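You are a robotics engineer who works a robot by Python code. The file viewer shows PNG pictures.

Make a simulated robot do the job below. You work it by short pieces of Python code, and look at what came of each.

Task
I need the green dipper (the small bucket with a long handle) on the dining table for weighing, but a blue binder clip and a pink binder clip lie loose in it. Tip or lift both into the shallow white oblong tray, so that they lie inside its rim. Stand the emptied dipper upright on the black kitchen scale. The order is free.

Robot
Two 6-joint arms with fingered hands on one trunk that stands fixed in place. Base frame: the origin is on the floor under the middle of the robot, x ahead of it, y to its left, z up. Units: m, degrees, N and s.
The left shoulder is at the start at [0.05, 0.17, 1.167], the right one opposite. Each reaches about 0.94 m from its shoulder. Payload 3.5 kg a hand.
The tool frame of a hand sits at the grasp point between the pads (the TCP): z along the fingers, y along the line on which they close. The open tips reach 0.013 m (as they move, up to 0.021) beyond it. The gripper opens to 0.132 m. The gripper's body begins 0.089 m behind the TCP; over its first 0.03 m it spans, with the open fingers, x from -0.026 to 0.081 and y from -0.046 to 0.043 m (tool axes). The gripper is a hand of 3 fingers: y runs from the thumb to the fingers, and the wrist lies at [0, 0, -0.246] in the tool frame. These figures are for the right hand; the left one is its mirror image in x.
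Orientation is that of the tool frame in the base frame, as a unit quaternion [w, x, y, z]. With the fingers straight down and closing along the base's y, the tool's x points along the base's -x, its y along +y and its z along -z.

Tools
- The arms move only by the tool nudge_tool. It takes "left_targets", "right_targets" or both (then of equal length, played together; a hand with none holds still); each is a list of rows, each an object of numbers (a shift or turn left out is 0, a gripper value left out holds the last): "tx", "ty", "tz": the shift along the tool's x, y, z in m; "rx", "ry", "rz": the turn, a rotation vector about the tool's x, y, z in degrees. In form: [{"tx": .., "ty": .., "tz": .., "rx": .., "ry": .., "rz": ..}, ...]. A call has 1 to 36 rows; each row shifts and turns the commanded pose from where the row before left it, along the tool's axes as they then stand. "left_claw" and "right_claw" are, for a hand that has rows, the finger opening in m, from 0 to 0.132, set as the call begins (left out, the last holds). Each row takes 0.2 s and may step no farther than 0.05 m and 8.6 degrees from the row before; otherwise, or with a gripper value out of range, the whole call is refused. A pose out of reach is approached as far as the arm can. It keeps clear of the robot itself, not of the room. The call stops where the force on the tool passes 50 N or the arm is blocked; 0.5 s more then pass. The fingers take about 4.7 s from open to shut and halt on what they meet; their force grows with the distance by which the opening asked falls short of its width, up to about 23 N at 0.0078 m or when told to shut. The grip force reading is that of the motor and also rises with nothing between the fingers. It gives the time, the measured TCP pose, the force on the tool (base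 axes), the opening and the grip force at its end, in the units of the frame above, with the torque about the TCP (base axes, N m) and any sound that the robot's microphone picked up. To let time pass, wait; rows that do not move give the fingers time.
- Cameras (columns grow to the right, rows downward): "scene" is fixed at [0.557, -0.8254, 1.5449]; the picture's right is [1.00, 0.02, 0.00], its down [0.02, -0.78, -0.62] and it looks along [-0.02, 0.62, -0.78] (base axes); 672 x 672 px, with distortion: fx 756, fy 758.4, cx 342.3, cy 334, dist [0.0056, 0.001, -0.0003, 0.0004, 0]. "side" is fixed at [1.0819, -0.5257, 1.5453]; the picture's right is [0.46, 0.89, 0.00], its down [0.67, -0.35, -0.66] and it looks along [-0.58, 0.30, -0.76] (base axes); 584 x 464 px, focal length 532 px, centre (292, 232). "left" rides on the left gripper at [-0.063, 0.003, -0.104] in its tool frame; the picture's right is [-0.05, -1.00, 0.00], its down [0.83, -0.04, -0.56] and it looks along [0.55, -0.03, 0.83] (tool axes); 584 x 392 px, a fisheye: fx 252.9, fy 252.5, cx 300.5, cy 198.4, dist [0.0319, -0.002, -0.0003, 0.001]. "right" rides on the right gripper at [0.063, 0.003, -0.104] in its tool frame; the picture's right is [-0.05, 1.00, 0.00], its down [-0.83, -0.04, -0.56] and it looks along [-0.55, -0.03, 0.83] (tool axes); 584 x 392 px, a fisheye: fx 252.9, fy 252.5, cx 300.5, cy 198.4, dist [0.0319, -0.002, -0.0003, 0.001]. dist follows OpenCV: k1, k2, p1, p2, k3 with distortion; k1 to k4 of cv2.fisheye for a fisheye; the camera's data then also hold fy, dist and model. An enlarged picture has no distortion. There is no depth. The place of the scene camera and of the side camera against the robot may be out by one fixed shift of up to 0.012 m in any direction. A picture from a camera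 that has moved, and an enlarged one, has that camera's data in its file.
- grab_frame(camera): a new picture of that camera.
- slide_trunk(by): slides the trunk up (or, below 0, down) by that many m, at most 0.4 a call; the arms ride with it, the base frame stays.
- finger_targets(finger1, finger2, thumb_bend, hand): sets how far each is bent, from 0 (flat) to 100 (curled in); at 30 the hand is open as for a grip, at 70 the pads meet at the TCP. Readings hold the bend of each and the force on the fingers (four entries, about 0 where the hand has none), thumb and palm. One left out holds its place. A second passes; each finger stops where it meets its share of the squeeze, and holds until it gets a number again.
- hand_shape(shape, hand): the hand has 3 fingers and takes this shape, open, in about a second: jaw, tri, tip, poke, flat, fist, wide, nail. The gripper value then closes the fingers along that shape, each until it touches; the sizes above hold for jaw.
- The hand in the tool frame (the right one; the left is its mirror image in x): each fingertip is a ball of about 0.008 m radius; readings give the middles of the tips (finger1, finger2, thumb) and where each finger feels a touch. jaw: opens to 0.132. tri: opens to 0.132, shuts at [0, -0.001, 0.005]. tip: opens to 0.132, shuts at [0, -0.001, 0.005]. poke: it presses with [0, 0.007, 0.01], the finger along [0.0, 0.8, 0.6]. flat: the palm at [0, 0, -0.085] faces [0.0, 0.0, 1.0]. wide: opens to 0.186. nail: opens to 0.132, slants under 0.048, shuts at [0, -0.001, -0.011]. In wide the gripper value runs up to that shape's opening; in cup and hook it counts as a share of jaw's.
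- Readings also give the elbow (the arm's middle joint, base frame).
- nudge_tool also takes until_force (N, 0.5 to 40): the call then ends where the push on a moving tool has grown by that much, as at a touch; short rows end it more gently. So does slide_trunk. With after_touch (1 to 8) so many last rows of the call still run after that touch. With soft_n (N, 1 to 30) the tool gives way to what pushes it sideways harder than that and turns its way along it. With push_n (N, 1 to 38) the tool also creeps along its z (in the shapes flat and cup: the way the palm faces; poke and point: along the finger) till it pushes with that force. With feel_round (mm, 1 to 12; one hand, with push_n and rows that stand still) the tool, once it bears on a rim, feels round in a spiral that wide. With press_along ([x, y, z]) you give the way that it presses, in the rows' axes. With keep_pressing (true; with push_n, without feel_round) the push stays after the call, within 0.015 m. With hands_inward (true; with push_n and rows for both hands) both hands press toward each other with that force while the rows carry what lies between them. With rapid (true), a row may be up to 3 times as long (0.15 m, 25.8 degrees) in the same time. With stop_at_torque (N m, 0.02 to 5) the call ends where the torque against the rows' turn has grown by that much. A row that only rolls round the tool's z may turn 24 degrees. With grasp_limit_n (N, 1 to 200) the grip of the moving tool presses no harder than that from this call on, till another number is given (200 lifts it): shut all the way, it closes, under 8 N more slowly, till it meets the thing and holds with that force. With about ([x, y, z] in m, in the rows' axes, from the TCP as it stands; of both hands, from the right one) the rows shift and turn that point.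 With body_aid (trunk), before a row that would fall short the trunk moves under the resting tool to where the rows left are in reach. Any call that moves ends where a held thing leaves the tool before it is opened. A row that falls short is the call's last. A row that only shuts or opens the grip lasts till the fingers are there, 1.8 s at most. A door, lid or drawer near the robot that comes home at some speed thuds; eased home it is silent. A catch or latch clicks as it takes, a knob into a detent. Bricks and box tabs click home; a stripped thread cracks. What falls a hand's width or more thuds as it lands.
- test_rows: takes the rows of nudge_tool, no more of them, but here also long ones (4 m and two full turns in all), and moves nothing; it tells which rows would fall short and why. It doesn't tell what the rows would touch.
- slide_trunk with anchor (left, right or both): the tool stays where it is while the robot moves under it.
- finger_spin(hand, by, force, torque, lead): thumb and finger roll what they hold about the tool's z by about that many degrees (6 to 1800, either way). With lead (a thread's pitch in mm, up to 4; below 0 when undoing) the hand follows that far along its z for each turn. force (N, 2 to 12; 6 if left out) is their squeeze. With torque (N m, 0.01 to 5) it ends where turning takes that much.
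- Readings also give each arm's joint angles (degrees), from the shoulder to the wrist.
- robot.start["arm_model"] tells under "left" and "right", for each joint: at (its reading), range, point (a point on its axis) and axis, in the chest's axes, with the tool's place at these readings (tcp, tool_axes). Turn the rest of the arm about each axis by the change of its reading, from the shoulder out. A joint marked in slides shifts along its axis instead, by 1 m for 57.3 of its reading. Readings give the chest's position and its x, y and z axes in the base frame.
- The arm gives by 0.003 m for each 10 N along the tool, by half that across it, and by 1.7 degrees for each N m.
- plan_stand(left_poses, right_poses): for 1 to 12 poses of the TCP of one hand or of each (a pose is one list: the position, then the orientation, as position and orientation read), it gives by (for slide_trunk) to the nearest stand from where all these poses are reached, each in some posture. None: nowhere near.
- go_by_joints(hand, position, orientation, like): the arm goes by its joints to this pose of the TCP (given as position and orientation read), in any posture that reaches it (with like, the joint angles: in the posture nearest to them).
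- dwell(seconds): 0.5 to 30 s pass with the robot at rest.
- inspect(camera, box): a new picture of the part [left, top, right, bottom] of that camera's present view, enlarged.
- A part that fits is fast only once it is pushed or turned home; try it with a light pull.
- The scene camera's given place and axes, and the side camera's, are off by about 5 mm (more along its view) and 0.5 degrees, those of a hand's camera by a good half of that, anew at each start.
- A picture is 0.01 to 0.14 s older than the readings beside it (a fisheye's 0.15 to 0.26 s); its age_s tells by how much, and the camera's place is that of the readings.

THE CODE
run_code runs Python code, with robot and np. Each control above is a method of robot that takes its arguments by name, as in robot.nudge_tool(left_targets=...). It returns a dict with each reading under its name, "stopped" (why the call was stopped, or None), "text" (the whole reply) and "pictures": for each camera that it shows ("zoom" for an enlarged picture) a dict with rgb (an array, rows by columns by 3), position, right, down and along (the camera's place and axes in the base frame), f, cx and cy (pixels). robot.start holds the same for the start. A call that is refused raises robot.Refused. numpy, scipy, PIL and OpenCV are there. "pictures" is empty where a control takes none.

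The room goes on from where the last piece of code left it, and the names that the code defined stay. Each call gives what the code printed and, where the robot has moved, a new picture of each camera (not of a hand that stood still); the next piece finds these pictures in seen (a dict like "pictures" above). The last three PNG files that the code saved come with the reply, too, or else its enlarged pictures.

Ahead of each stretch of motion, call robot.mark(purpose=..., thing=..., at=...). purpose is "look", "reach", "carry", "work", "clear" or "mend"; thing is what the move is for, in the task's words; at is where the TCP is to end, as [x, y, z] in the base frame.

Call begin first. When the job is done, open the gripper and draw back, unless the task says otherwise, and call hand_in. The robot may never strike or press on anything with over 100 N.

Request:
begin()

```text
The code runs in /workdir/runs/start0.
t: 0.0
left_position: [0.6689, 0.0197, 1.041]
left_orientation: [0.0, 0.0, 1.0, 0.0]
left_contact_force: [0.4, -0.3, 0.3]
left_ft_torque: [-0.03, -0.05, 0.02]
left_width: 0.1317
left_grip_force: 0.1
left_shape: jaw
left_bend: [30.0, 30.0, 30.0]
left_finger forces: [0.1, 0.0, 0.0, 0.0, 0.0, 0.1]
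left_fingertips: [[-0.0118, 0.0738, 0.0047], [0.0118, 0.0745, 0.0049], [0.0004, -0.0745, 0.0038]]
left_joint angles: [-13.8, 100.8, 0.0, 13.1, 0.0, -100.8, 103.8]
left_elbow: [0.5721, 0.0431, 1.2695]
right_position: [0.3731, -0.4788, 1.1083]
right_orientation: [0.0, -0.001, 1.0, 0.0]
right_contact_force: [0.0, 0.3, -0.3]
right_ft_torque: [-0.02, 0.0, 0.0]
right_width: 0.1321
right_grip_force: 0.1
right_shape: jaw
right_bend: [30.0, 30.0, 30.0]
right_finger forces: [0.1, 0.1, 0.1, 0.0, 0.1, 0.0]
right_fingertips: [[0.0126, 0.0738, 0.005], [-0.0117, 0.0745, 0.0048], [0.0005, -0.0747, 0.0044]]
right_joint angles: [43.6, 113.1, 0.0, 3.7, 0.0, -113.1, -133.7]
right_elbow: [0.3079, -0.4129, 1.3157]
trunk travel left (down, up): [-0.652, 0.058]
chest position: [0.0, -0.0003, 1.1665]
chest axes: [[1.0, 0.0004, -0.0001], [-0.0004, 1.0, 0.0005], [0.0001, -0.0005, 1.0]]
at 0 s; pictures: scene, right, left, side
```

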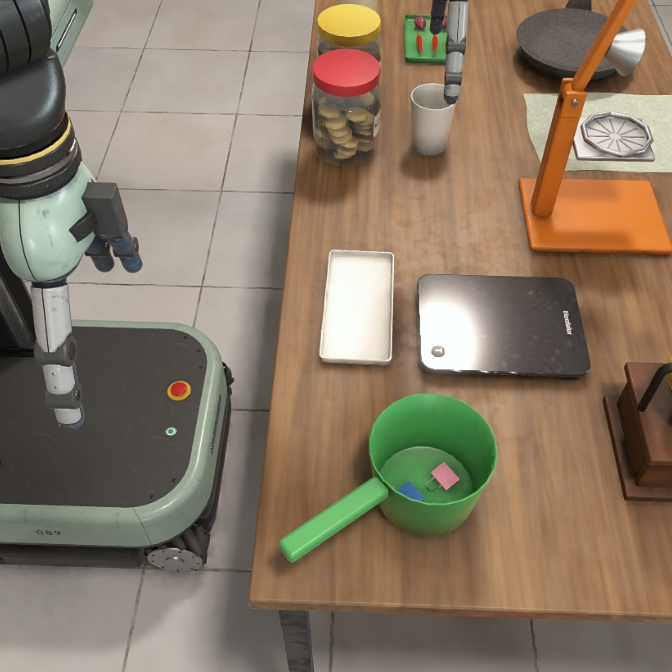

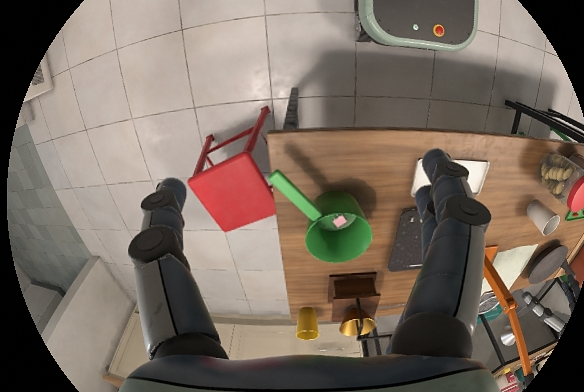

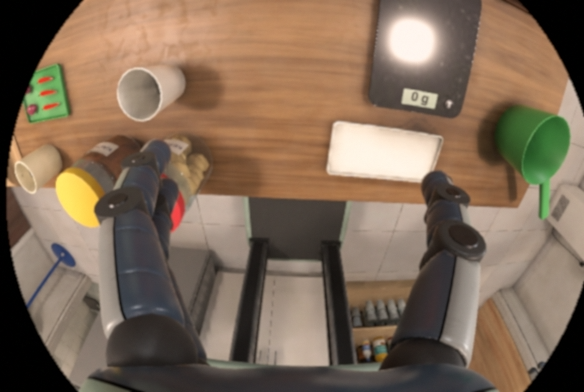

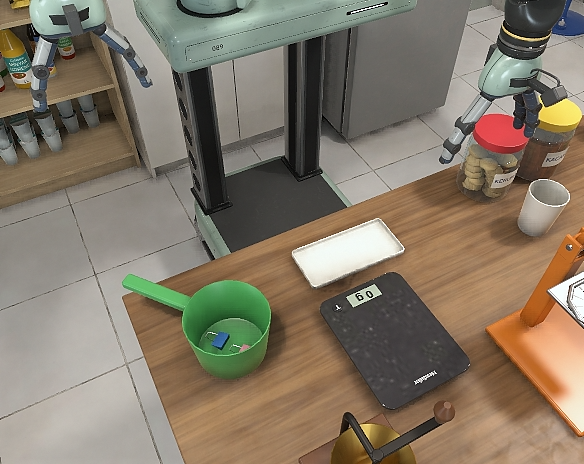

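```python
import json
print(robot.start.keys())
for k,v in robot.start['pictures'].items():
    print(k,{a:(b if a!='rgb' else b.shape) for a,b in v.items()})
print(json.dumps(robot.start['arm_model'],default=str))
z1=robot.inspect(camera='scene',box=[260,370,520,590])
z2=robot.inspect(camera='side',box=[110,250,290,400])
z3=robot.inspect(camera='right',box=[250,150,400,280])
for z in (z1,z2,z3):
    print({a:(b if a!='rgb' else b.shape) for a,b in z['pictures']['zoom'].items()})
```

```text
dict_keys(['stopped', 'text', 't', 'left_position', 'left_orientation', 'left_contact_force', 'left_ft_torque', 'left_width', 'left_grip_force', 'left_shape', 'left_bend', 'left_finger forces', 'left_fingertips', 'left_joint angles', 'left_elbow', 'right_position', 'right_orientation', 'right_contact_force', 'right_ft_torque', 'right_width', 'right_grip_force', 'right_shape', 'right_bend', 'right_finger forces', 'right_fingertips', 'right_joint angles', 'right_elbow', 'trunk travel left (down, up)', 'chest position', 'chest axes', 'pictures', 'arm_model'])
scene {'position': array([ 0.557 , -0.8254,  1.5449]), 'right': array([0.9997, 0.0246, 0.    ]), 'down': array([ 0.0193, -0.7832, -0.6215]), 'along': array([-0.0153,  0.6213, -0.7834]), 'f': 756.0, 'cx': 342.3, 'cy': 334.0, 'fy': 758.4, 'dist': array([ 0.0056,  0.001 , -0.0003,  0.0004,  0.    ]), 'model': 'radial', 'age_s': 0.06, 'rgb': (672, 672, 3)}
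right {'position': array([ 0.3093, -0.4736,  1.2129]), 'right': array([0.0503, 0.9987, 0.001 ]), 'down': array([ 0.831 , -0.0424,  0.5547]), 'along': array([ 0.554 , -0.0271, -0.8321]), 'f': 252.9, 'cx': 300.5, 'cy': 198.4, 'fy': 252.5, 'dist': array([ 0.0319, -0.002 , -0.0003,  0.001 ]), 'model': 'fisheye', 'age_s': 0.215, 'rgb': (392, 584, 3)}
left {'position': array([0.7327, 0.021 , 1.1457]), 'right': array([ 5.260e-02, -9.986e-01, -6.000e-04]), 'down': array([-0.8297, -0.044 ,  0.5564]), 'along': array([-0.5557, -0.0287, -0.8309]), 'f': 252.9, 'cx': 300.5, 'cy': 198.4, 'fy': 252.5, 'dist': array([ 0.0319, -0.002 , -0.0003,  0.001 ]), 'model': 'fisheye', 'age_s': 0.237, 'rgb': (392, 584, 3)}
side {'position': array([ 1.0819, -0.5257,  1.5453]), 'right': array([0.4604, 0.8877, 0.    ]), 'down': array([ 0.6707, -0.3478, -0.6552]), 'along': array([-0.5816,  0.3016, -0.7555]), 'f': 531.9, 'cx': 292.0, 'cy': 232.0, 'age_s': 0.046, 'rgb': (464, 584, 3)}
{"left": {"at": [-13.76, 100.85, 0.01, 13.13, 0.0, -100.84, 103.78], "range": [[-107.0, 107.0], [38.0, 138.0], [0.0, 0.0], [0.0, 16.0], [-164.0, 164.0], [-115.0, 115.0], [-172.0, 172.0]], "point": [[0.0499, 0.1705, -0.1294], [0.0499, 0.1706, 0.0006], [0.3361, 0.1006, 0.0571], [0.5739, 0.0424, 0.1041], [0.5739, 0.0424, 0.1041], [0.6693, 0.019, 0.1229], [0.6693, 0.019, 0.0579]], "axis": [[-0.0001, 0.0005, 1.0], [-0.2378, -0.9713, 0.0005], [0.0, 0.0, 0.0], [0.9539, -0.2335, 0.1884], [-0.9539, 0.2335, -0.1884], [-0.2378, -0.9713, 0.0005], [-0.0001, 0.0005, 1.0]], "slides": [false, false, false, true, false, false, false], "tcp": [0.6693, 0.0189, -0.1234], "tool_axes": [[-1.0, -0.0003, -0.0001], [-0.0003, 1.0, -0.0005], [0.0001, -0.0005, -1.0]]}, "right": {"at": [43.64, 113.09, 0.0, 3.66, 0.0, -113.09, -133.66], "range": [[-107.0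, 107.0], [38.0, 138.0], [0.0, 0.0], [0.0, 16.0], [-164.0, 164.0], [-115.0, 115.0], [-172.0, 172.0]], "point": [[0.0499, -0.1695, -0.1292], [0.0499, -0.1694, 0.0008], [0.2496, -0.3598, 0.1186], [0.3055, -0.413, 0.1515], [0.3055, -0.413, 0.1515], [0.372, -0.4765, 0.1908], [0.372, -0.4765, 0.1258]], "axis": [[0.0001, -0.0005, -1.0], [-0.6902, -0.7237, 0.0003], [0.0, 0.0, 0.0], [0.6657, -0.6347, 0.3926], [0.6657, -0.6347, 0.3926], [-0.6902, -0.7236, 0.0004], [0.0001, -0.0006, -1.0]], "slides": [false, false, false, true, false, false, false], "tcp": [0.372, -0.4766, -0.0556], "tool_axes": [[-1.0, -0.0004, -0.0001], [-0.0004, 1.0, -0.0006], [0.0001, -0.0006, -1.0]]}}
{'position': array([ 0.557 , -0.8254,  1.5449]), 'right': array([0.9997, 0.0246, 0.    ]), 'down': array([ 0.0193, -0.7832, -0.6215]), 'along': array([-0.0153,  0.6213, -0.7834]), 'f': 1954.6, 'cx': 212.7, 'cy': -40.3, 'age_s': 0.06, 'rgb': (672, 672, 3)}
{'position': array([ 1.0819, -0.5257,  1.5453]), 'right': array([0.4604, 0.8877, 0.    ]), 'down': array([ 0.6707, -0.3478, -0.6552]), 'along': array([-0.5816,  0.3016, -0.7555]), 'f': 1645.4, 'cx': 576.6, 'cy': -55.7, 'age_s': 0.046, 'rgb': (464, 584, 3)}
{'position': array([ 0.3093, -0.4736,  1.2129]), 'right': array([0.0503, 0.9987, 0.001 ]), 'down': array([ 0.831 , -0.0424,  0.5547]), 'along': array([ 0.554 , -0.0271, -0.8321]), 'f': 917.6, 'cx': 191.6, 'cy': 224.2, 'age_s': 0.215, 'rgb': (584, 584, 3)}
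at 0 s; pictures: 002_zoom.png, 003_zoom.png, 004_zoom.png
```

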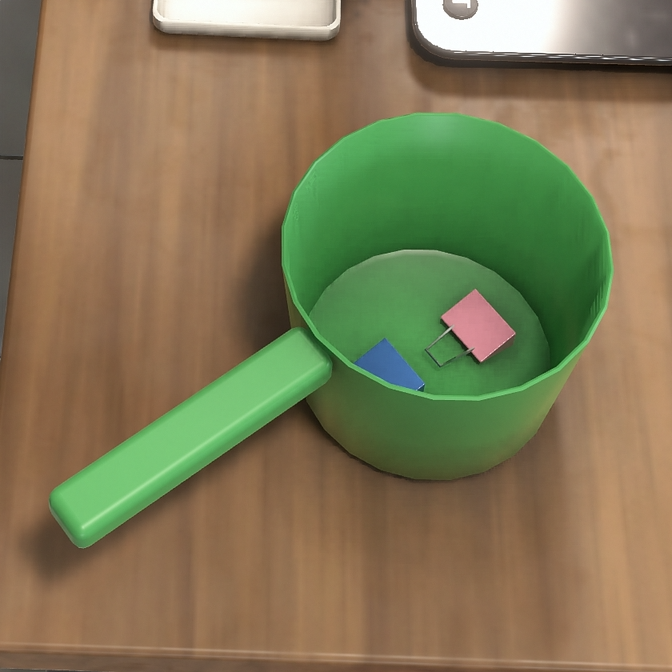

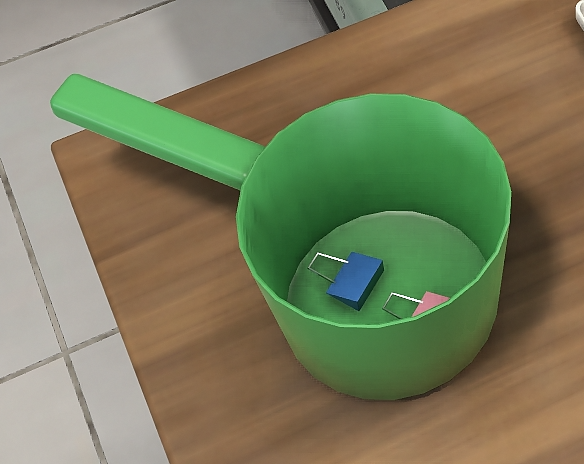

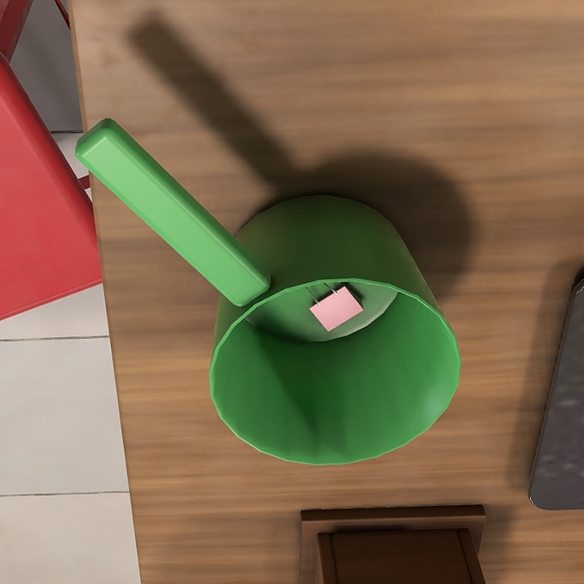

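```python
import cv2
from PIL import Image, ImageDraw
from scipy.spatial.transform import Rotation as Rot
from scipy.optimize import least_squares
def ray(c,uv):
    u,v=uv
    f=c['f']; fy=c.get('fy',f)
    K=np.array([[f,0,c['cx']],[0,fy,c['cy']],[0,0,1.]])
    m=c.get('model')
    p=np.array([[[u,v]]],float)
    if m=='fisheye':
        x,y=cv2.fisheye.undistortPoints(p,K,np.array(c['dist'],float)[:4])[0,0]
    elif m=='radial':
        x,y=cv2.undistortPoints(p,K,np.array(c['dist'],float))[0,0]
    else:
        x,y=(u-c['cx'])/f,(v-c['cy'])/fy
    d=x*np.array(c['right'])+y*np.array(c['down'])+np.array(c['along'])
    return np.array(c['position']),d/np.linalg.norm(d)
def proj(c,P):
    P=np.atleast_2d(np.array(P,float))-np.array(c['position'])
    X=np.stack([P@c['right'],P@c['down'],P@c['along']],1)
    f=c['f']; fy=c.get('fy',f)
    K=np.array([[f,0,c['cx']],[0,fy,c['cy']],[0,0,1.]])
    m=c.get('model')
    if m=='fisheye':
        return cv2.fisheye.projectPoints(X[None],np.zeros(3),np.zeros(3),K,np.array(c['dist'],float)[:4])[0][0]
    if m=='radial':
        return cv2.projectPoints(X,np.zeros(3),np.zeros(3),K,np.array(c['dist'],float))[0][:,0]
    return np.stack([f*X[:,0]/X[:,2]+c['cx'],fy*X[:,1]/X[:,2]+c['cy']],1)
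def tri(*obs):
    A=np.zeros((3,3));b=np.zeros(3);R=[]
    for c,uv in obs:
        o,d=ray(c,uv);M=np.eye(3)-np.outer(d,d);A+=M;b+=M@o;R.append((o,M))
    P=np.linalg.solve(A,b)
    return P,[round(float(np.linalg.norm(M@(P-o))),4) for o,M in R]
def onz(c,uv,z):
    o,d=ray(c,uv);return o+d*(z-o[2])/d[2]
S0=robot.start['pictures']
Zs,Zd,Zr=[z['pictures']['zoom'] for z in (z1,z2,z3)]
np.set_printoptions(precision=4,suppress=True)
print('table corner',tri((S0['scene'],(249,600)),(S0['side'],(122,296)),(S0['right'],(268,131))))
print('pink',tri((Zs,(478,325)),(Zr,(336,308))))
print('handle end',tri((Zs,(68,513)),(Zd,(68,92)),(Zr,(95,143))))
t1=robot.inspect(camera='scene',box=[300,220,610,400])
t2=robot.inspect(camera='side',box=[280,205,490,420])
t3=robot.inspect(camera='left',box=[310,0,584,230])
Ts,Td,Tl=[z['pictures']['zoom'] for z in (t1,t2,t3)]
```

```text
table corner (array([ 0.457 , -0.5476,  0.7429]), [0.0062, 0.0018, 0.006])
pink (array([ 0.6668, -0.4069,  0.7692]), [0.0059, 0.0059])
handle end (array([ 0.5033, -0.5299,  0.8404]), [0.0085, 0.0032, 0.0065])
at 0 s; pictures: 005_zoom.png, 006_zoom.png, 007_zoom.png
```

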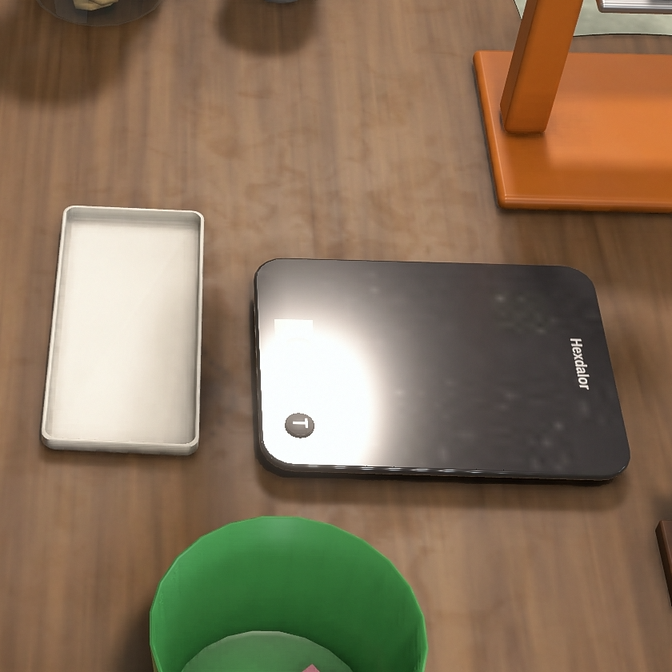

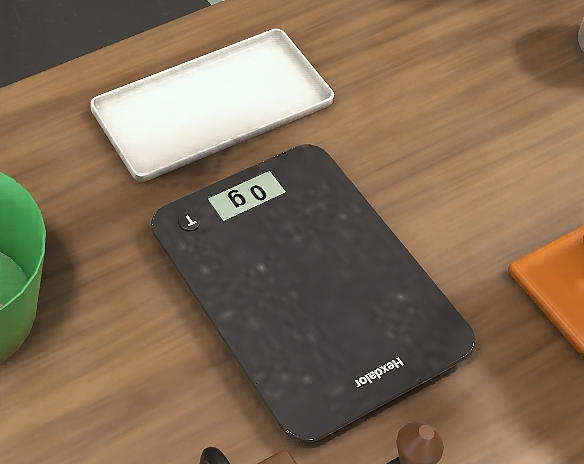

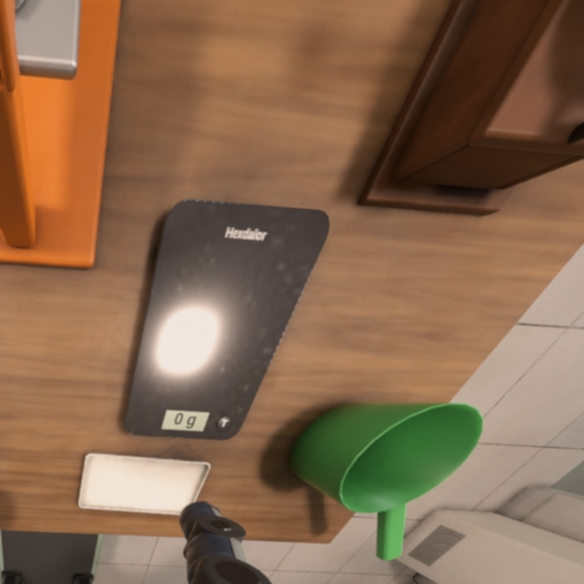

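```python
a1=robot.inspect(camera='scene',box=[20,220,240,440])['pictures']['zoom']
a2=robot.inspect(camera='side',box=[10,10,170,130])['pictures']['zoom']
a3=robot.inspect(camera='side',box=[420,70,570,190])['pictures']['zoom']
def Rq(q): return Rot.from_quat([q[1],q[2],q[3],q[0]])
def tips(r,h): return np.array(r[h+'_position'])+Rq(r[h+'_orientation']).apply(np.array(r[h+'_fingertips']))
def draw(c,pts,name,r=3,col=(255,0,0),lines=None):
    im=Image.fromarray(c['rgb']).copy();d=ImageDraw.Draw(im)
    for u,v in proj(c,pts): d.ellipse([u-r,v-r,u+r,v+r],outline=col)
    im.save(name)
st=robot.start
print(tips(st,'right'),tips(st,'left'))
draw(a1,tips(st,'right'),'a1.png');draw(a2,tips(st,'right'),'a2.png');draw(a3,tips(st,'left'),'a3.png')
print(proj(a1,tips(st,'right')),proj(a2,tips(st,'right')),proj(a3,tips(st,'left')))
```

```text
[[ 0.3604 -0.405   1.1033]
 [ 0.3847 -0.4043  1.1035]
 [ 0.3727 -0.5535  1.1039]] [[ 0.6807  0.0935  1.0363]
 [ 0.6571  0.0942  1.0361]
 [ 0.6685 -0.0548  1.0372]]
[[279.1725 126.1668]
 [371.2098 125.2281]
 [191.488  605.4098]] [[476.1354 242.5196]
 [495.7686 271.7965]
 [104.8693 358.0126]] [[439.936  240.5741]
 [398.1508 207.1683]
 [118.1804 336.1711]]
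at 0 s; pictures: a1.png, a2.png, a3.png
```

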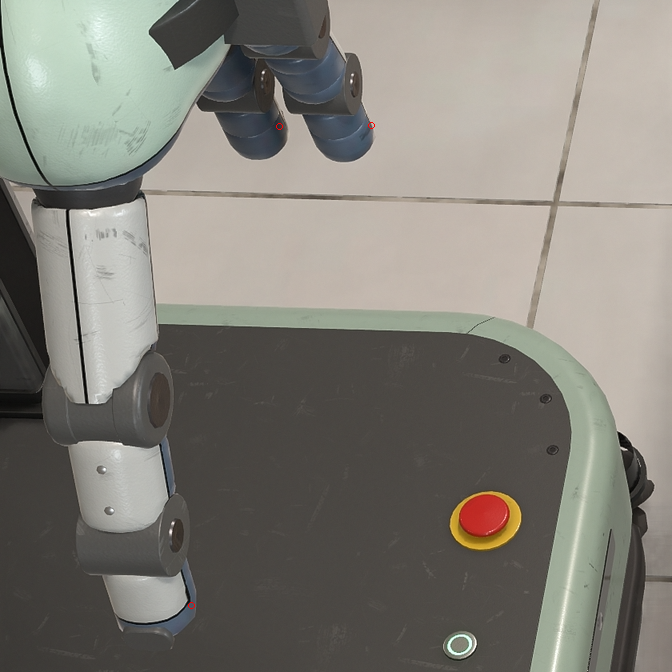

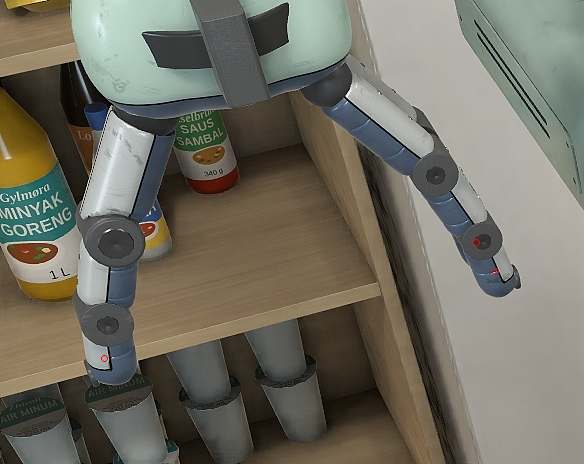

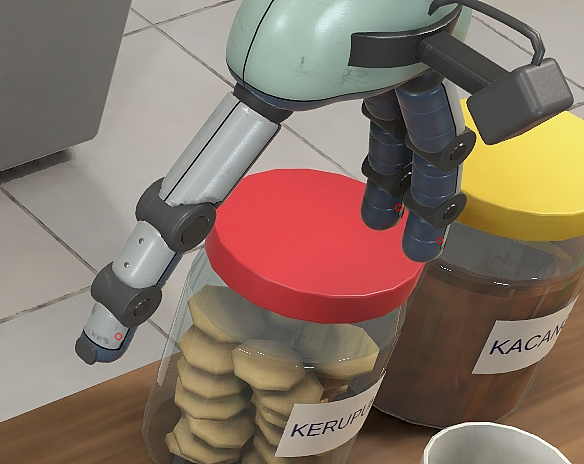

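```python
b1=robot.inspect(camera='left',box=[320,80,480,200])['pictures']['zoom']
b2=robot.inspect(camera='right',box=[380,130,560,290])['pictures']['zoom']
b3=robot.inspect(camera='left',box=[480,95,584,230])['pictures']['zoom']
```

```text
at 0 s; pictures: 011_zoom.png, 012_zoom.png, 013_zoom.png
```

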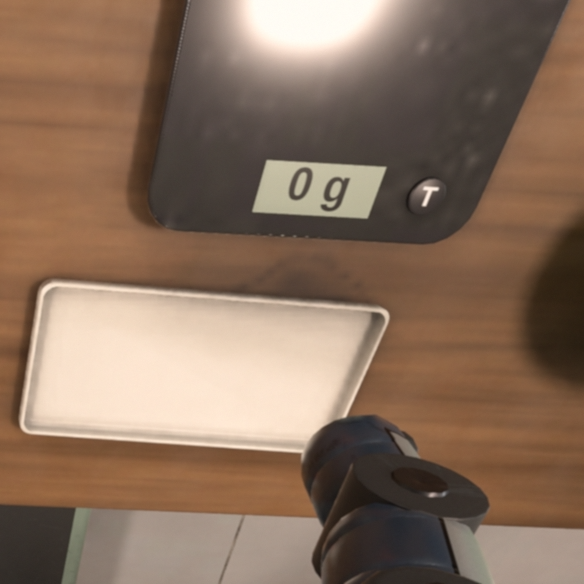

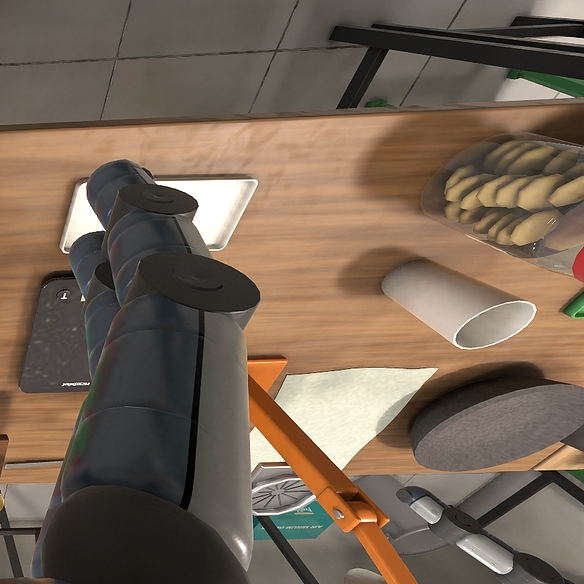

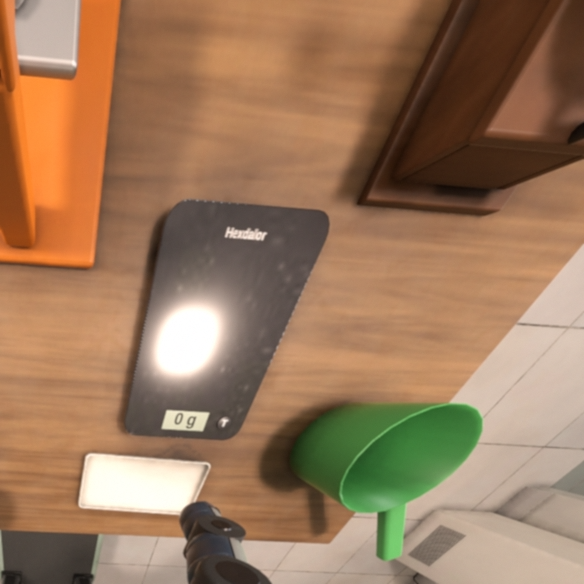

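```python
cams=['scene','side','right','left']
def corr(c,p):
    c=dict(c);R=Rot.from_rotvec(p[3:6])
    c['position']=np.array(c['position'])+p[:3]
    for k in('right','down','along'): c[k]=R.apply(c[k])
    return c
pts={
'corner':[('scene',S0['scene'],(249.5,601)),('side',Zd,(51,143)),('right',S0['right'],(268,131)),('left',Tl,(330,543))],
'T':[('scene',Ts,(300,424)),('side',Td,(190,220)),('left',b1,(429,195)),('right',b2,(64,296))],
'logo':[('scene',Ts,(580,364)),('side',Td,(380,373)),('left',Tl,(246,234))],
'tray_xy':[('scene',Ts,(43,440)),('side',Td,(92,100)),('right',b2,(78,180))],
'tray_Xy':[('scene',Ts,(197,444)),('side',Td,(139,177)),('left',b1,(387,310)),('right',b2,(61,250))],
'tray_XY':[('scene',Ts,(202,213)),('side',Td,(333,96)),('left',b1,(43,283)),('right',b2,(224,248))],
'tray_xY':[('scene',Ts,(66,208)),('side',Td,(280,29)),('left',b1,(22,431)),('right',b2,(257,180))],
'lamp':[('scene',Ts,(501,201)),('side',Td,(510,266)),('left',Tl,(93,265))],
'd1':[('side',Td,(209,198)),('left',b1,(368,218))],
'd2':[('side',Td,(286,192)),('left',b1,(267,160))],
'pink1':[('scene',Zs,(476,289)),('right',Zr,(345,286)),('side',Zd,(425,292))],
'pink2':[('scene',Zs,(516,331)),('right',Zr,(363,310))],
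'blue1':[('scene',Zs,(386,339)),('side',Zd,(383,260))],
'hend':[('scene',Zs,(68,513)),('side',Zd,(68,88)),('right',Zr,(95,143))],
}
known=[('scene',a1,(258,131),tips(st,'right')[0]),('scene',a1,(345,133),tips(st,'right')[1]),('scene',a1,(160,607),tips(st,'right')[2]),
('side',a2,(497,277),tips(st,'right')[1]),('side',a2,(113,366),tips(st,'right')[2]),
('side',a3,(422,241),tips(st,'left')[0]),('side',a3,(381,210),tips(st,'left')[1]),('side',a3,(105,342),tips(st,'left')[2])]
def solveBA(pts):
    names=list(pts)
    X0=np.array([tri(*[(c,uv) for _,c,uv in pts[n]])[0] for n in names])
    def res(x,rep=False):
        P={k:x[6*i:6*i+6].copy() for i,k in enumerate(cams)};sh=x[24:27];X=x[27:].reshape(-1,3);r=[]
        for k in cams:
            s=(0.005,0.0087) if k in('scene','side') else (0.003,0.005)
            r+=list(P[k][:3]/s[0])+list(P[k][3:]/s[1])
        r+=list(sh/0.006)
        P['scene'][:3]+=sh;P['side'][:3]+=sh
        def e(k,c,uv,Q):
            o,d=ray(corr(c,P[k]),uv);v=Q-o;return v-d*(v@d)
        for n,Q in zip(names,X):
            es=[e(k,c,uv,Q) for k,c,uv in pts[n]]
            for v in es: r+=list(v/0.001)
            if rep: print(n,Q,[round(float(np.linalg.norm(v))*1000,1) for v in es])
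        for k,c,uv,Q in known:
            v=e(k,c,uv,Q);r+=list(v/0.0012)
            if rep: print('known',k,v)
        if rep: return P,dict(zip(names,X))
        return np.array(r)
    s=least_squares(res,np.r_[np.zeros(27),X0.ravel()],loss='soft_l1',x_scale=0.01)
    return res(s.x,True)
CP,PX=solveBA(pts);print(CP)
```

```text
corner [ 0.4634 -0.5486  0.7468] [0.7, 0.9, 2.6, 1.0]
T [ 0.6772 -0.2248  0.7721] [0.9, 0.2, 0.4, 1.1]
logo [ 0.8526 -0.1695  0.77  ] [0.3, 1.1, 0.7]
tray_xy [ 0.5223 -0.2336  0.7584] [0.5, 1.8, 3.0]
tray_Xy [ 0.6149 -0.2356  0.76  ] [1.4, 0.6, 0.6, 1.5]
tray_XY [ 0.6199 -0.039   0.7609] [0.6, 2.4, 0.9, 1.1]
tray_xY [ 0.5288 -0.0375  0.7605] [0.4, 0.3, 0.7, 0.8]
lamp [ 0.8248 -0.0189  0.7611] [0.4, 0.5, 0.3]
d1 [ 0.6648 -0.1992  0.77  ] [0.2, 0.2]
d2 [ 0.6886 -0.1397  0.7691] [0.1, 0.1]
pink1 [ 0.6632 -0.3963  0.7642] [16.5, 1.9, 2.0]
pink2 [ 0.6981 -0.3879  0.7404] [3.2, 8.2]
blue1 [ 0.635  -0.4107  0.7645] [0.1, 0.1]
hend [ 0.5086 -0.5302  0.845 ] [2.4, 0.7, 1.0]
known scene [-0.0003 -0.0005 -0.0003]
known scene [ 0.0008  0.0001 -0.0002]
known scene [-0.0002  0.      0.0001]
known side [ 0.0001 -0.0001 -0.0003]
known side [-0.0005 -0.0006  0.0009]
known side [ 0.0005 -0.     -0.0005]
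known side [0.     0.0001 0.0001]
known side [-0.0008  0.0006  0.0013]
{'scene': array([ 0.0057, -0.0041,  0.0021,  0.0098, -0.0104,  0.0073]), 'side': array([ 0.0046, -0.0049,  0.0072,  0.0017, -0.0014, -0.0046]), 'right': array([-0.0015, -0.0012,  0.0071, -0.0044,  0.0013,  0.0048]), 'left': array([-0.0005, -0.0008,  0.0008,  0.0001,  0.0003, -0.0034])}
at 0 s; pictures: none, as the robot has not moved
```

```python
pts['pink1']=[('scene',Zs,(441,318)),('right',Zr,(345,286)),('side',Zd,(425,292))]
pts['pink2']=[('scene',Zs,(476,289)),('right',Zr,(363,310))]
pts['pink3']=[('scene',Zs,(516,331)),('right',Zr,(328,331))]
pts['pink4']=[('scene',Zs,(481,362)),('right',Zr,(310,307))]
CP,PX=solveBA(pts);print(CP)
cZs,cZd,cZr=corr(Zs,CP['scene']),corr(Zd,CP['side']),corr(Zr,CP['right'])
cTl=corr(Tl,CP['left'])
h1=robot.inspect(camera='scene',box=[272,460,402,575])['pictures']['zoom']
h2=robot.inspect(camera='side',box=[115,255,215,335])['pictures']['zoom']
h3=robot.inspect(camera='right',box=[260,160,340,235])['pictures']['zoom']
```

```text
corner [ 0.4631 -0.5488  0.7456] [1.2, 1.1, 3.4, 0.9]
T [ 0.6771 -0.2246  0.7709] [0.5, 0.3, 0.3, 0.7]
logo [ 0.8529 -0.1691  0.7693] [0.2, 0.9, 0.7]
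tray_xy [ 0.522  -0.2332  0.757 ] [0.7, 1.7, 3.1]
tray_Xy [ 0.6147 -0.2354  0.7587] [1.8, 0.7, 0.5, 1.6]
tray_XY [ 0.6196 -0.0385  0.7597] [0.6, 2.4, 0.9, 1.0]
tray_xY [ 0.5285 -0.037   0.7592] [0.4, 0.4, 0.8, 0.8]
lamp [ 0.8249 -0.0183  0.7601] [0.5, 0.5, 0.4]
d1 [ 0.6647 -0.1989  0.7689] [0.2, 0.2]
d2 [ 0.6885 -0.1394  0.768 ] [0.1, 0.1]
pink1 [ 0.6613 -0.3973  0.7606] [0.5, 1.0, 0.7]
pink2 [ 0.6766 -0.3852  0.7665] [0.1, 0.1]
blue1 [ 0.6353 -0.411   0.7644] [0.1, 0.1]
hend [ 0.5078 -0.5302  0.8437] [1.4, 0.5, 0.8]
pink3 [ 0.6932 -0.4063  0.7666] [0.3, 0.3]
pink4 [ 0.6781 -0.4179  0.7597] [0.3, 0.3]
known scene [-0.0002 -0.0005 -0.0004]
known scene [ 0.0008  0.     -0.0003]
known scene [-0.0002 -0.      0.0001]
known side [ 0.0001 -0.     -0.0002]
known side [-0.0005 -0.0005  0.0009]
known side [ 0.0005 -0.0001 -0.0004]
known side [-0.      0.0001  0.0002]
known side [-0.0008  0.0006  0.0013]
{'scene': array([ 0.0066, -0.0036,  0.0037,  0.0079, -0.0105,  0.0089]), 'side': array([ 0.0038, -0.0048,  0.0083,  0.0011, -0.0031, -0.0048]), 'right': array([-0.0021, -0.0019,  0.0055, -0.0024,  0.0017,  0.0043]), 'left': array([-0.0006, -0.0003,  0.0005,  0.0006,  0.0001, -0.0033])}
at 0 s; pictures: 014_zoom.png, 015_zoom.png, 016_zoom.png
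```

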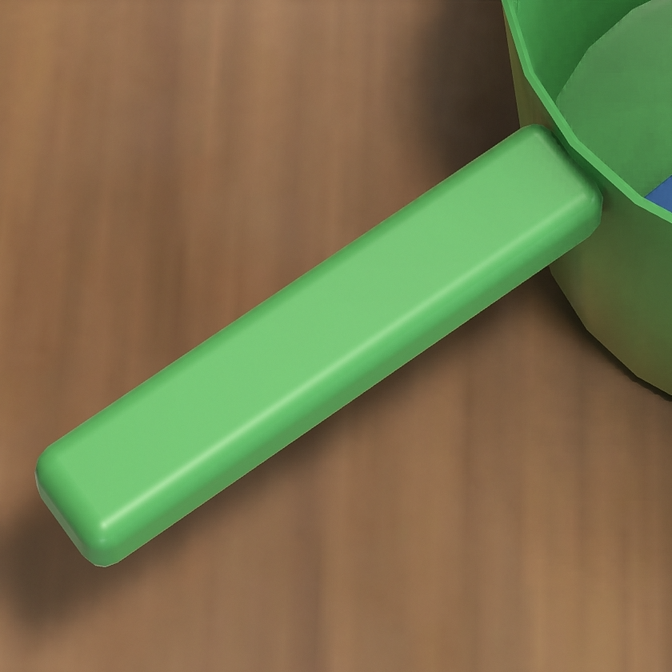

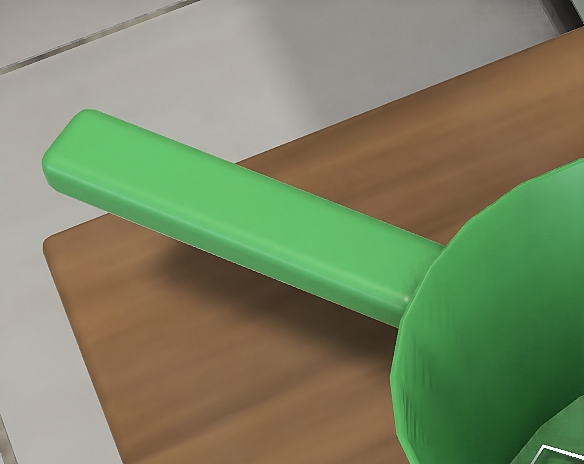

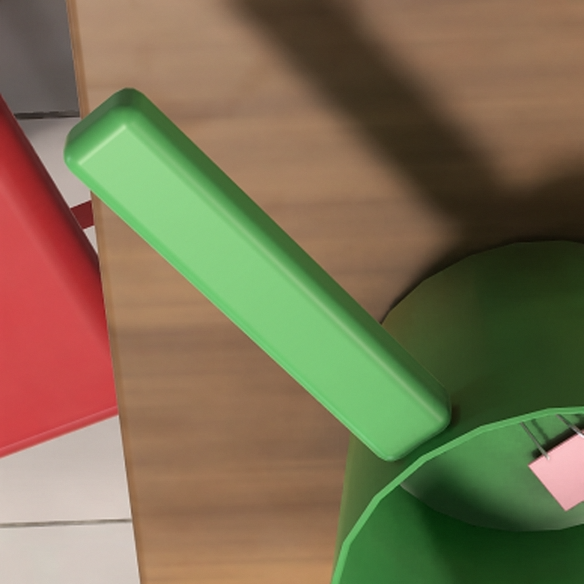

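```python
ch1,ch2,ch3=corr(h1,CP['scene']),corr(h2,CP['side']),corr(h3,CP['right'])
rim=[(cZs,[(282,230),(291,194),(314,162),(349,134),(386,119),(428,112),(470,115),(511,129),(550,153),(582,186),(606,228),(613,268),(606,310),(582,348),(545,379),(490,399),(440,400),(392,391),(348,368),(313,338),(291,303)]),
(cZd,[(237,215),(243,180),(262,150),(290,121),(327,102),(367,93),(408,95),(447,107),(478,128),(500,157),(511,192),(508,228),(494,261),(467,291),(428,315),(383,327),(340,328),(300,317),(265,290),(244,255)]),
(cZr,[(209,378),(215,347),(236,317),(290,286),(350,278),(410,291),(446,322),(461,362),(454,398),(425,435),(375,459),(320,465),(270,454),(228,425)])]
def fitc(obs,x0):
    def r(x): return [np.linalg.norm(onz(c,uv,x[2])[:2]-x[:2])-x[3] for c,l in obs for uv in l]
    s=least_squares(r,x0);return s.x,np.std(s.fun)
RIM,e=fitc(rim,[0.66,-0.41,0.84,0.07]);print('rim',RIM,e)
base=[(cZs,[(330,437),(365,464),(405,477),(440,480),(480,472),(520,450)]),(cZd,[(310,373),(345,394),(385,401),(425,395),(460,372)]),(cZr,[(250,219),(280,202),(320,195),(360,202),(390,222)])]
BASE,e=fitc(base,[0.66,-0.41,0.745,0.06]);print('base',BASE,e)
sil=[(ch1,[(100,413),(200,346),(300,278),(400,211),(500,143),(150,543),(250,474),(350,405),(450,337),(550,267),(36,475),(48,506),(75,543),(104,567),(535,125),(602,210),(48,448)]),
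(ch2,[(130,122),(230,161),(330,200),(420,235),(100,209),(200,249),(300,289),(380,321),(42,163),(60,133),(90,109),(52,187)]),
(ch3,[(170,122),(270,218),(370,314),(430,372),(100,199),(200,291),(300,383),(370,447),(65,152),(95,110),(128,88),(451,415),(392,461)])]
def hframe(x):
    R=Rot.from_euler('ZY',[x[3],x[4]]);return R
def sdf(Q,x):
    q=np.abs(hframe(x).inv().apply(Q-x[:3]))-(x[5:8]-x[8])
    return np.linalg.norm(np.maximum(q,0),axis=1)+np.minimum(q.max(1),0)-x[8]
rs=[ray(c,uv) for c,l in sil for uv in l]
def r(x):
    out=[]
    for o,d in rs:
        t0=(x[2]-o[2])/d[2];t=t0+np.linspace(-0.04,0.04,801)
        out.append(sdf(o+t[:,None]*d,x).min())
    return out
s=least_squares(r,[0.555,-0.49,0.835,0.65,0.05,0.065,0.013,0.008,0.004],x_scale=[.01,.01,.01,.1,.1,.01,.01,.01,.01],diff_step=1e-4)
H=s.x;print(H,np.degrees(H[3:5]),np.std(s.fun))
print('ends',H[:3]+hframe(H).apply([H[5],0,0]),H[:3]-hframe(H).apply([H[5],0,0]))
cTs,cTd=corr(Ts,CP['scene']),corr(Td,CP['side'])
print('scale',[onz(cTs,uv,0.768) for uv in [(255,257),(590,266),(632,477),(259,465)]])
print('scale',[onz(cTd,uv,0.768) for uv in [(145,213),(318,138),(483,347),(300,450)]])
cS={k:corr(S0[k],CP[k]) for k in cams}
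print('grinder base',[onz(cS['scene'],uv,0.752) for uv in [(604,395),(625,497)]], tri((cS['scene'],(626,363)),(cTl,(482,137))))
print('crank knob',tri((cS['side'],(444,410)),(cS['right'],(384,341))))
print('cup',tri((cS['scene'],(432,96)),(cS['side'],(549,192)),(cS['left'],(139,94))))
print('jar',tri((cS['scene'],(347,69)),(cS['side'],(501,130))))
```

```text
rim [ 0.6535 -0.4154  0.8513  0.068 ] 0.0008480210027100946
base [ 0.6545 -0.4154  0.7548  0.0576] 0.0005546863242925893
[ 0.5537 -0.495   0.8392  0.6733 -0.0001  0.0622  0.0122  0.0084  0.0061] [38.5748 -0.0032] 0.0004020185528502486
ends [ 0.6023 -0.4562  0.8392] [ 0.505  -0.5338  0.8392]
scale [array([ 0.654 , -0.0858,  0.768 ]), array([ 0.8726, -0.0843,  0.768 ]), array([ 0.8707, -0.2541,  0.768 ]), array([ 0.6514, -0.2544,  0.768 ])]
scale [array([ 0.6527, -0.2521,  0.768 ]), array([ 0.6551, -0.084 ,  0.768 ]), array([ 0.8719, -0.0873,  0.768 ]), array([ 0.8737, -0.2525,  0.768 ])]
grinder base [array([ 0.8875, -0.2727,  0.752 ]), array([ 0.8856, -0.4148,  0.752 ])] (array([ 0.8865, -0.285 ,  0.8361]), [0.001, 0.001])
crank knob (array([ 0.9515, -0.2722,  0.9493]), [0.0138, 0.0138])
cup (array([0.6814, 0.2314, 0.8444]), [0.0021, 0.0008, 0.0029])
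jar (array([0.5425, 0.2162, 0.899 ]), [0.0007, 0.0007])
at 0 s; pictures: none, as the robot has not moved
```

```python
o1=robot.inspect(camera='right',box=[290,250,430,370])['pictures']['zoom']
o2=robot.inspect(camera='side',box=[290,230,584,464])['pictures']['zoom']
o3=robot.inspect(camera='side',box=[195,315,265,370])['pictures']['zoom']
```

```text
at 0 s; pictures: 017_zoom.png, 018_zoom.png, 019_zoom.png
```

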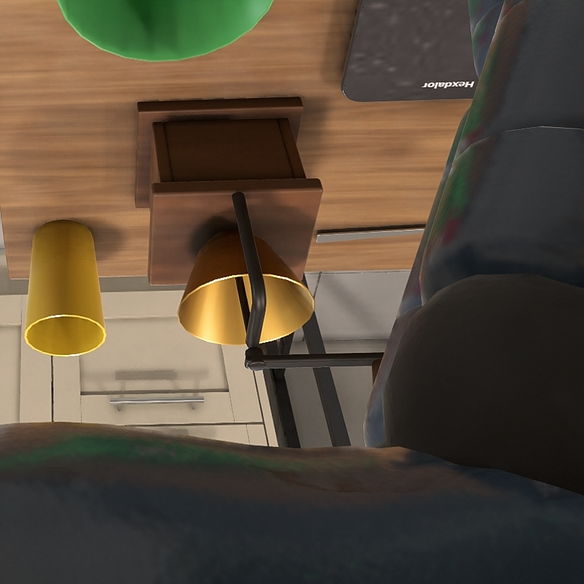

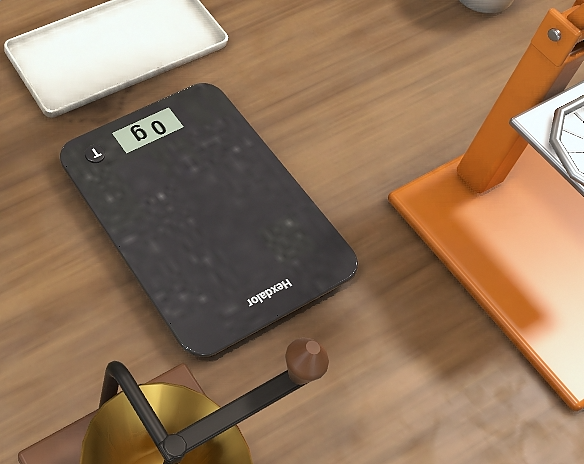

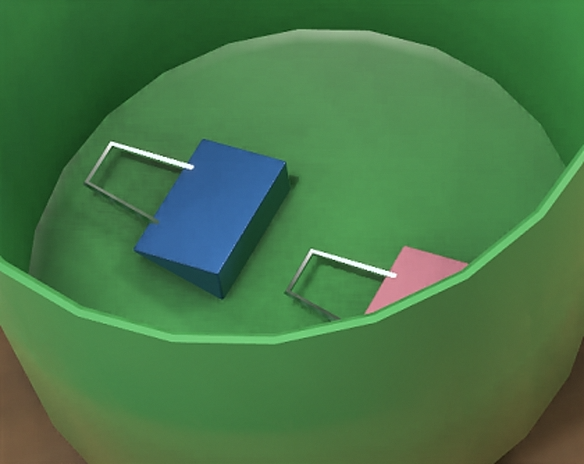

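```python
AM=st['arm_model']['right']
def fk(q,chest=np.array([0,0,1.1665])):
    R=Rot.identity();p=np.zeros(3);out=[]
    for i in range(7):
        dq=q[i]-AM['at'][i];a=np.array(AM['axis'][i]);c=np.array(AM['point'][i])
        out.append(R.apply(c)+p+chest)
        if np.linalg.norm(a)<.5: continue
        if AM['slides'][i]: p=p+R.apply(a*dq/57.3)
        else:
            r=Rot.from_rotvec(a*np.radians(dq));p=p+R.apply(c-r.apply(c));R=R*r
    return R.apply(AM['tcp'])+p+chest,R*Rot.from_matrix(np.array(AM['tool_axes']).T),out
def ik(p,R,q0,chest=np.array([0,0,1.1665])):
    def r(x):
        q=np.insert(x,2,0);pp,RR,_=fk(q,chest);return np.r_[pp-p,0.2*(RR*R.inv()).as_rotvec()]
    s=least_squares(r,np.delete(np.array(q0,float),2));return np.insert(s.x,2,0)
ZT=0.748
D0p=np.array([0.654,-0.4154,ZT]);YAW0=38.5
D0R=Rot.from_euler('z',YAW0,degrees=True)
HR=0.8513-ZT;RR_=0.068;RB=0.057
def grip(th,back=0.10,tipz=0.009):
    t=np.radians(th);z=np.array([np.sin(t),0,-np.cos(t)]);y=np.array([0,1.,0]);x=np.cross(y,z)
    return np.array([-back,0,0.8392-ZT])-tipz*z,Rot.from_matrix(np.stack([x,y,z],1))
def pourpose(lip,yaw,tilt,az=-91.5):
    d=np.array([np.cos(np.radians(az)),np.sin(np.radians(az)),0]);ax=np.cross([0,0,1],d)
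    Rt=Rot.from_rotvec(ax*np.radians(tilt))
    return np.array(lip)-Rt.apply(d*RR_+[0,0,HR]),Rt*Rot.from_euler('z',yaw,degrees=True)
for th in (20,30):
  gp,gR=grip(th)
  for yaw in (0,-15,-30):
    q=ik(D0p+D0R.apply(gp),D0R*gR,st['right_joint angles']);print('th',th,'yaw',yaw,'grasp',q.round(0))
    for tilt,z in ((0,0.89),(30,0.87),(60,0.83),(85,0.785),(105,0.772),(120,0.772),(135,0.772)):
        p,R=pourpose([0.572,-0.11,z],yaw,tilt)
        tp,tR=p+R.apply(gp),R*gR
        q=ik(tp,tR,q);print('  ',tilt,q.round(0),tp.round(3),(tp+tR.apply([0,0,-0.246])).round(3))
```

```text
th 20 yaw 0 grasp [  38.   81.    0.   10.   20.  -77. -171.]
   0 [-21.  82.   0.  -3.  -8. -64. -67.] [ 0.471 -0.042  0.886] [ 0.387 -0.042  1.118]
   30 [ -1.  78.   0.  -5.  33. -59. -96.] [ 0.471 -0.049  0.899] [ 0.383 -0.164  1.099]
   60 [  17.   64.    0.   -2.   67.  -72. -123.] [ 0.47  -0.072  0.885] [ 0.381 -0.271  0.998]
   85 [  26.   51.    0.    3.   84.  -90. -133.] [ 0.469 -0.098  0.85 ] [ 0.379 -0.326  0.868]
   105 [  28.   43.    0.    7.   96. -104. -131.] [ 0.469 -0.121  0.836] [ 0.379 -0.341  0.774]
   120 [  27.   39.    0.    9.  107. -113. -127.] [ 0.468 -0.137  0.83 ] [ 0.379 -0.334  0.713]
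   135 [  23.   35.    0.   12.  121. -120. -121.] [ 0.468 -0.151  0.821] [ 0.38  -0.311  0.656]
th 20 yaw -15 grasp [  38.   81.    0.   10.   20.  -77. -171.]
   0 [-27.  83.   0.  -2. -14. -68. -44.] [ 0.474 -0.015  0.886] [0.393 0.006 1.118]
   30 [ -8.  83.   0.  -4.  23. -60. -70.] [ 0.474 -0.026  0.913] [ 0.39  -0.122  1.123]
   60 [  13.   70.    0.   -3.   62.  -70. -100.] [ 0.473 -0.058  0.908] [ 0.386 -0.246  1.04 ]
   85 [  25.   56.    0.    1.   80.  -88. -113.] [ 0.472 -0.096  0.876] [ 0.384 -0.322  0.916]
   105 [  29.   48.    0.    5.   92. -102. -114.] [ 0.471 -0.128  0.862] [ 0.384 -0.354  0.821]
   120 [  30.   43.    0.    8.  102. -112. -110.] [ 0.471 -0.15   0.854] [ 0.383 -0.358  0.755]
   135 [  28.   38.    0.   11.  114. -119. -105.] [ 0.47 -0.17  0.84] [ 0.384 -0.345  0.69 ]
th 20 yaw -30 grasp [  38.   81.    0.   10.   20.  -77. -171.]
   0 [-31.  83.   0.   0. -18. -74. -25.] [0.485 0.01  0.886] [0.412 0.052 1.118]
   30 [-14.  87.   0.  -3.  15. -65. -46.] [ 0.484 -0.004  0.925] [ 0.408 -0.083  1.146]
   60 [  9.  76.   0.  -3.  55. -70. -76.] [ 0.483 -0.046  0.93 ] [ 0.404 -0.224  1.08 ]
   85 [ 23.  62.   0.   1.  76. -86. -93.] [ 0.482 -0.094  0.901] [ 0.402 -0.319  0.962]
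   105 [  29.   53.    0.    5.   88. -101.  -95.] [ 0.481 -0.134  0.886] [ 0.401 -0.366  0.865]
   120 [  31.   48.    0.    8.   97. -111.  -93.] [ 0.48  -0.163  0.875] [ 0.4   -0.381  0.794]
   135 [  31.   42.    0.   11.  109. -119.  -88.] [ 0.479 -0.188  0.857] [ 0.4   -0.378  0.722]
th 30 yaw 0 grasp [  42.   79.    0.   10.   31.  -76. -177.]
   0 [-23.  78.   0.  -5. -15. -51. -60.] [ 0.469 -0.042  0.886] [ 0.346 -0.042  1.099]
   30 [ -3.  74.   0.  -7.  36. -44. -98.] [ 0.469 -0.049  0.899] [ 0.343 -0.155  1.082]
   60 [  16.   59.    0.   -4.   76.  -62. -130.] [ 0.469 -0.071  0.884] [ 0.341 -0.254  0.988]
   85 [  25.   47.    0.    1.   92.  -83. -137.] [ 0.468 -0.097  0.85 ] [ 0.339 -0.307  0.865]
   105 [  28.   40.    0.    5.  102.  -98. -133.] [ 0.467 -0.12   0.836] [ 0.339 -0.322  0.778]
   120 [  27.   36.    0.    8.  113. -106. -128.] [ 0.467 -0.136  0.831] [ 0.339 -0.316  0.721]
   135 [  24.   32.    0.   10.  126. -114. -121.] [ 0.466 -0.15   0.821] [ 0.34  -0.295  0.668]
th 30 yaw -15 grasp [  42.   79.    0.   10.   31.  -76. -177.]
   0 [-32.  79.   0.  -3. -25. -60. -35.] [ 0.473 -0.015  0.886] [0.354 0.017 1.099]
   30 [-12.  80.   0.  -6.  17. -47. -63.] [ 0.473 -0.025  0.912] [ 0.351 -0.104  1.111]
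   60 [  11.   67.    0.   -5.   65.  -57. -103.] [ 0.472 -0.057  0.908] [ 0.348 -0.224  1.039]
   85 [  24.   53.    0.   -1.   85.  -78. -116.] [ 0.471 -0.095  0.877] [ 0.346 -0.302  0.924]
   105 [  30.   46.    0.    3.   95.  -94. -115.] [ 0.47  -0.127  0.862] [ 0.345 -0.337  0.835]
   120 [  31.   41.    0.    6.  104. -103. -111.] [ 0.469 -0.15   0.854] [ 0.345 -0.345  0.773]
   135 [  30.   37.    0.    9.  115. -111. -105.] [ 0.469 -0.17   0.84 ] [ 0.345 -0.337  0.71 ]
th 30 yaw -30 grasp [  42.   79.    0.   10.   31.  -76. -177.]
   0 [-36.  80.   0.  -0. -29. -70. -16.] [0.483 0.01  0.886] [0.377 0.072 1.099]
   30 [-19.  85.   0.  -4.   4. -56. -35.] [ 0.483 -0.003  0.925] [ 0.373 -0.056  1.139]
   60 [  5.  76.   0.  -5.  51. -57. -73.] [ 0.482 -0.045  0.93 ] [ 0.37  -0.197  1.087]
   85 [ 22.  61.   0.  -2.  77. -75. -93.] [ 0.481 -0.093  0.902] [ 0.367 -0.297  0.979]
   105 [ 30.  53.   0.   2.  88. -92. -96.] [ 0.48  -0.134  0.887] [ 0.366 -0.352  0.889]
   120 [  33.   47.    0.    5.   97. -102.  -93.] [ 0.479 -0.163  0.876] [ 0.365 -0.374  0.821]
   135 [  33.   42.    0.    8.  107. -111.  -88.] [ 0.478 -0.188  0.858] [ 0.365 -0.377  0.749]
at 0 s; pictures: none, as the robot has not moved
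```

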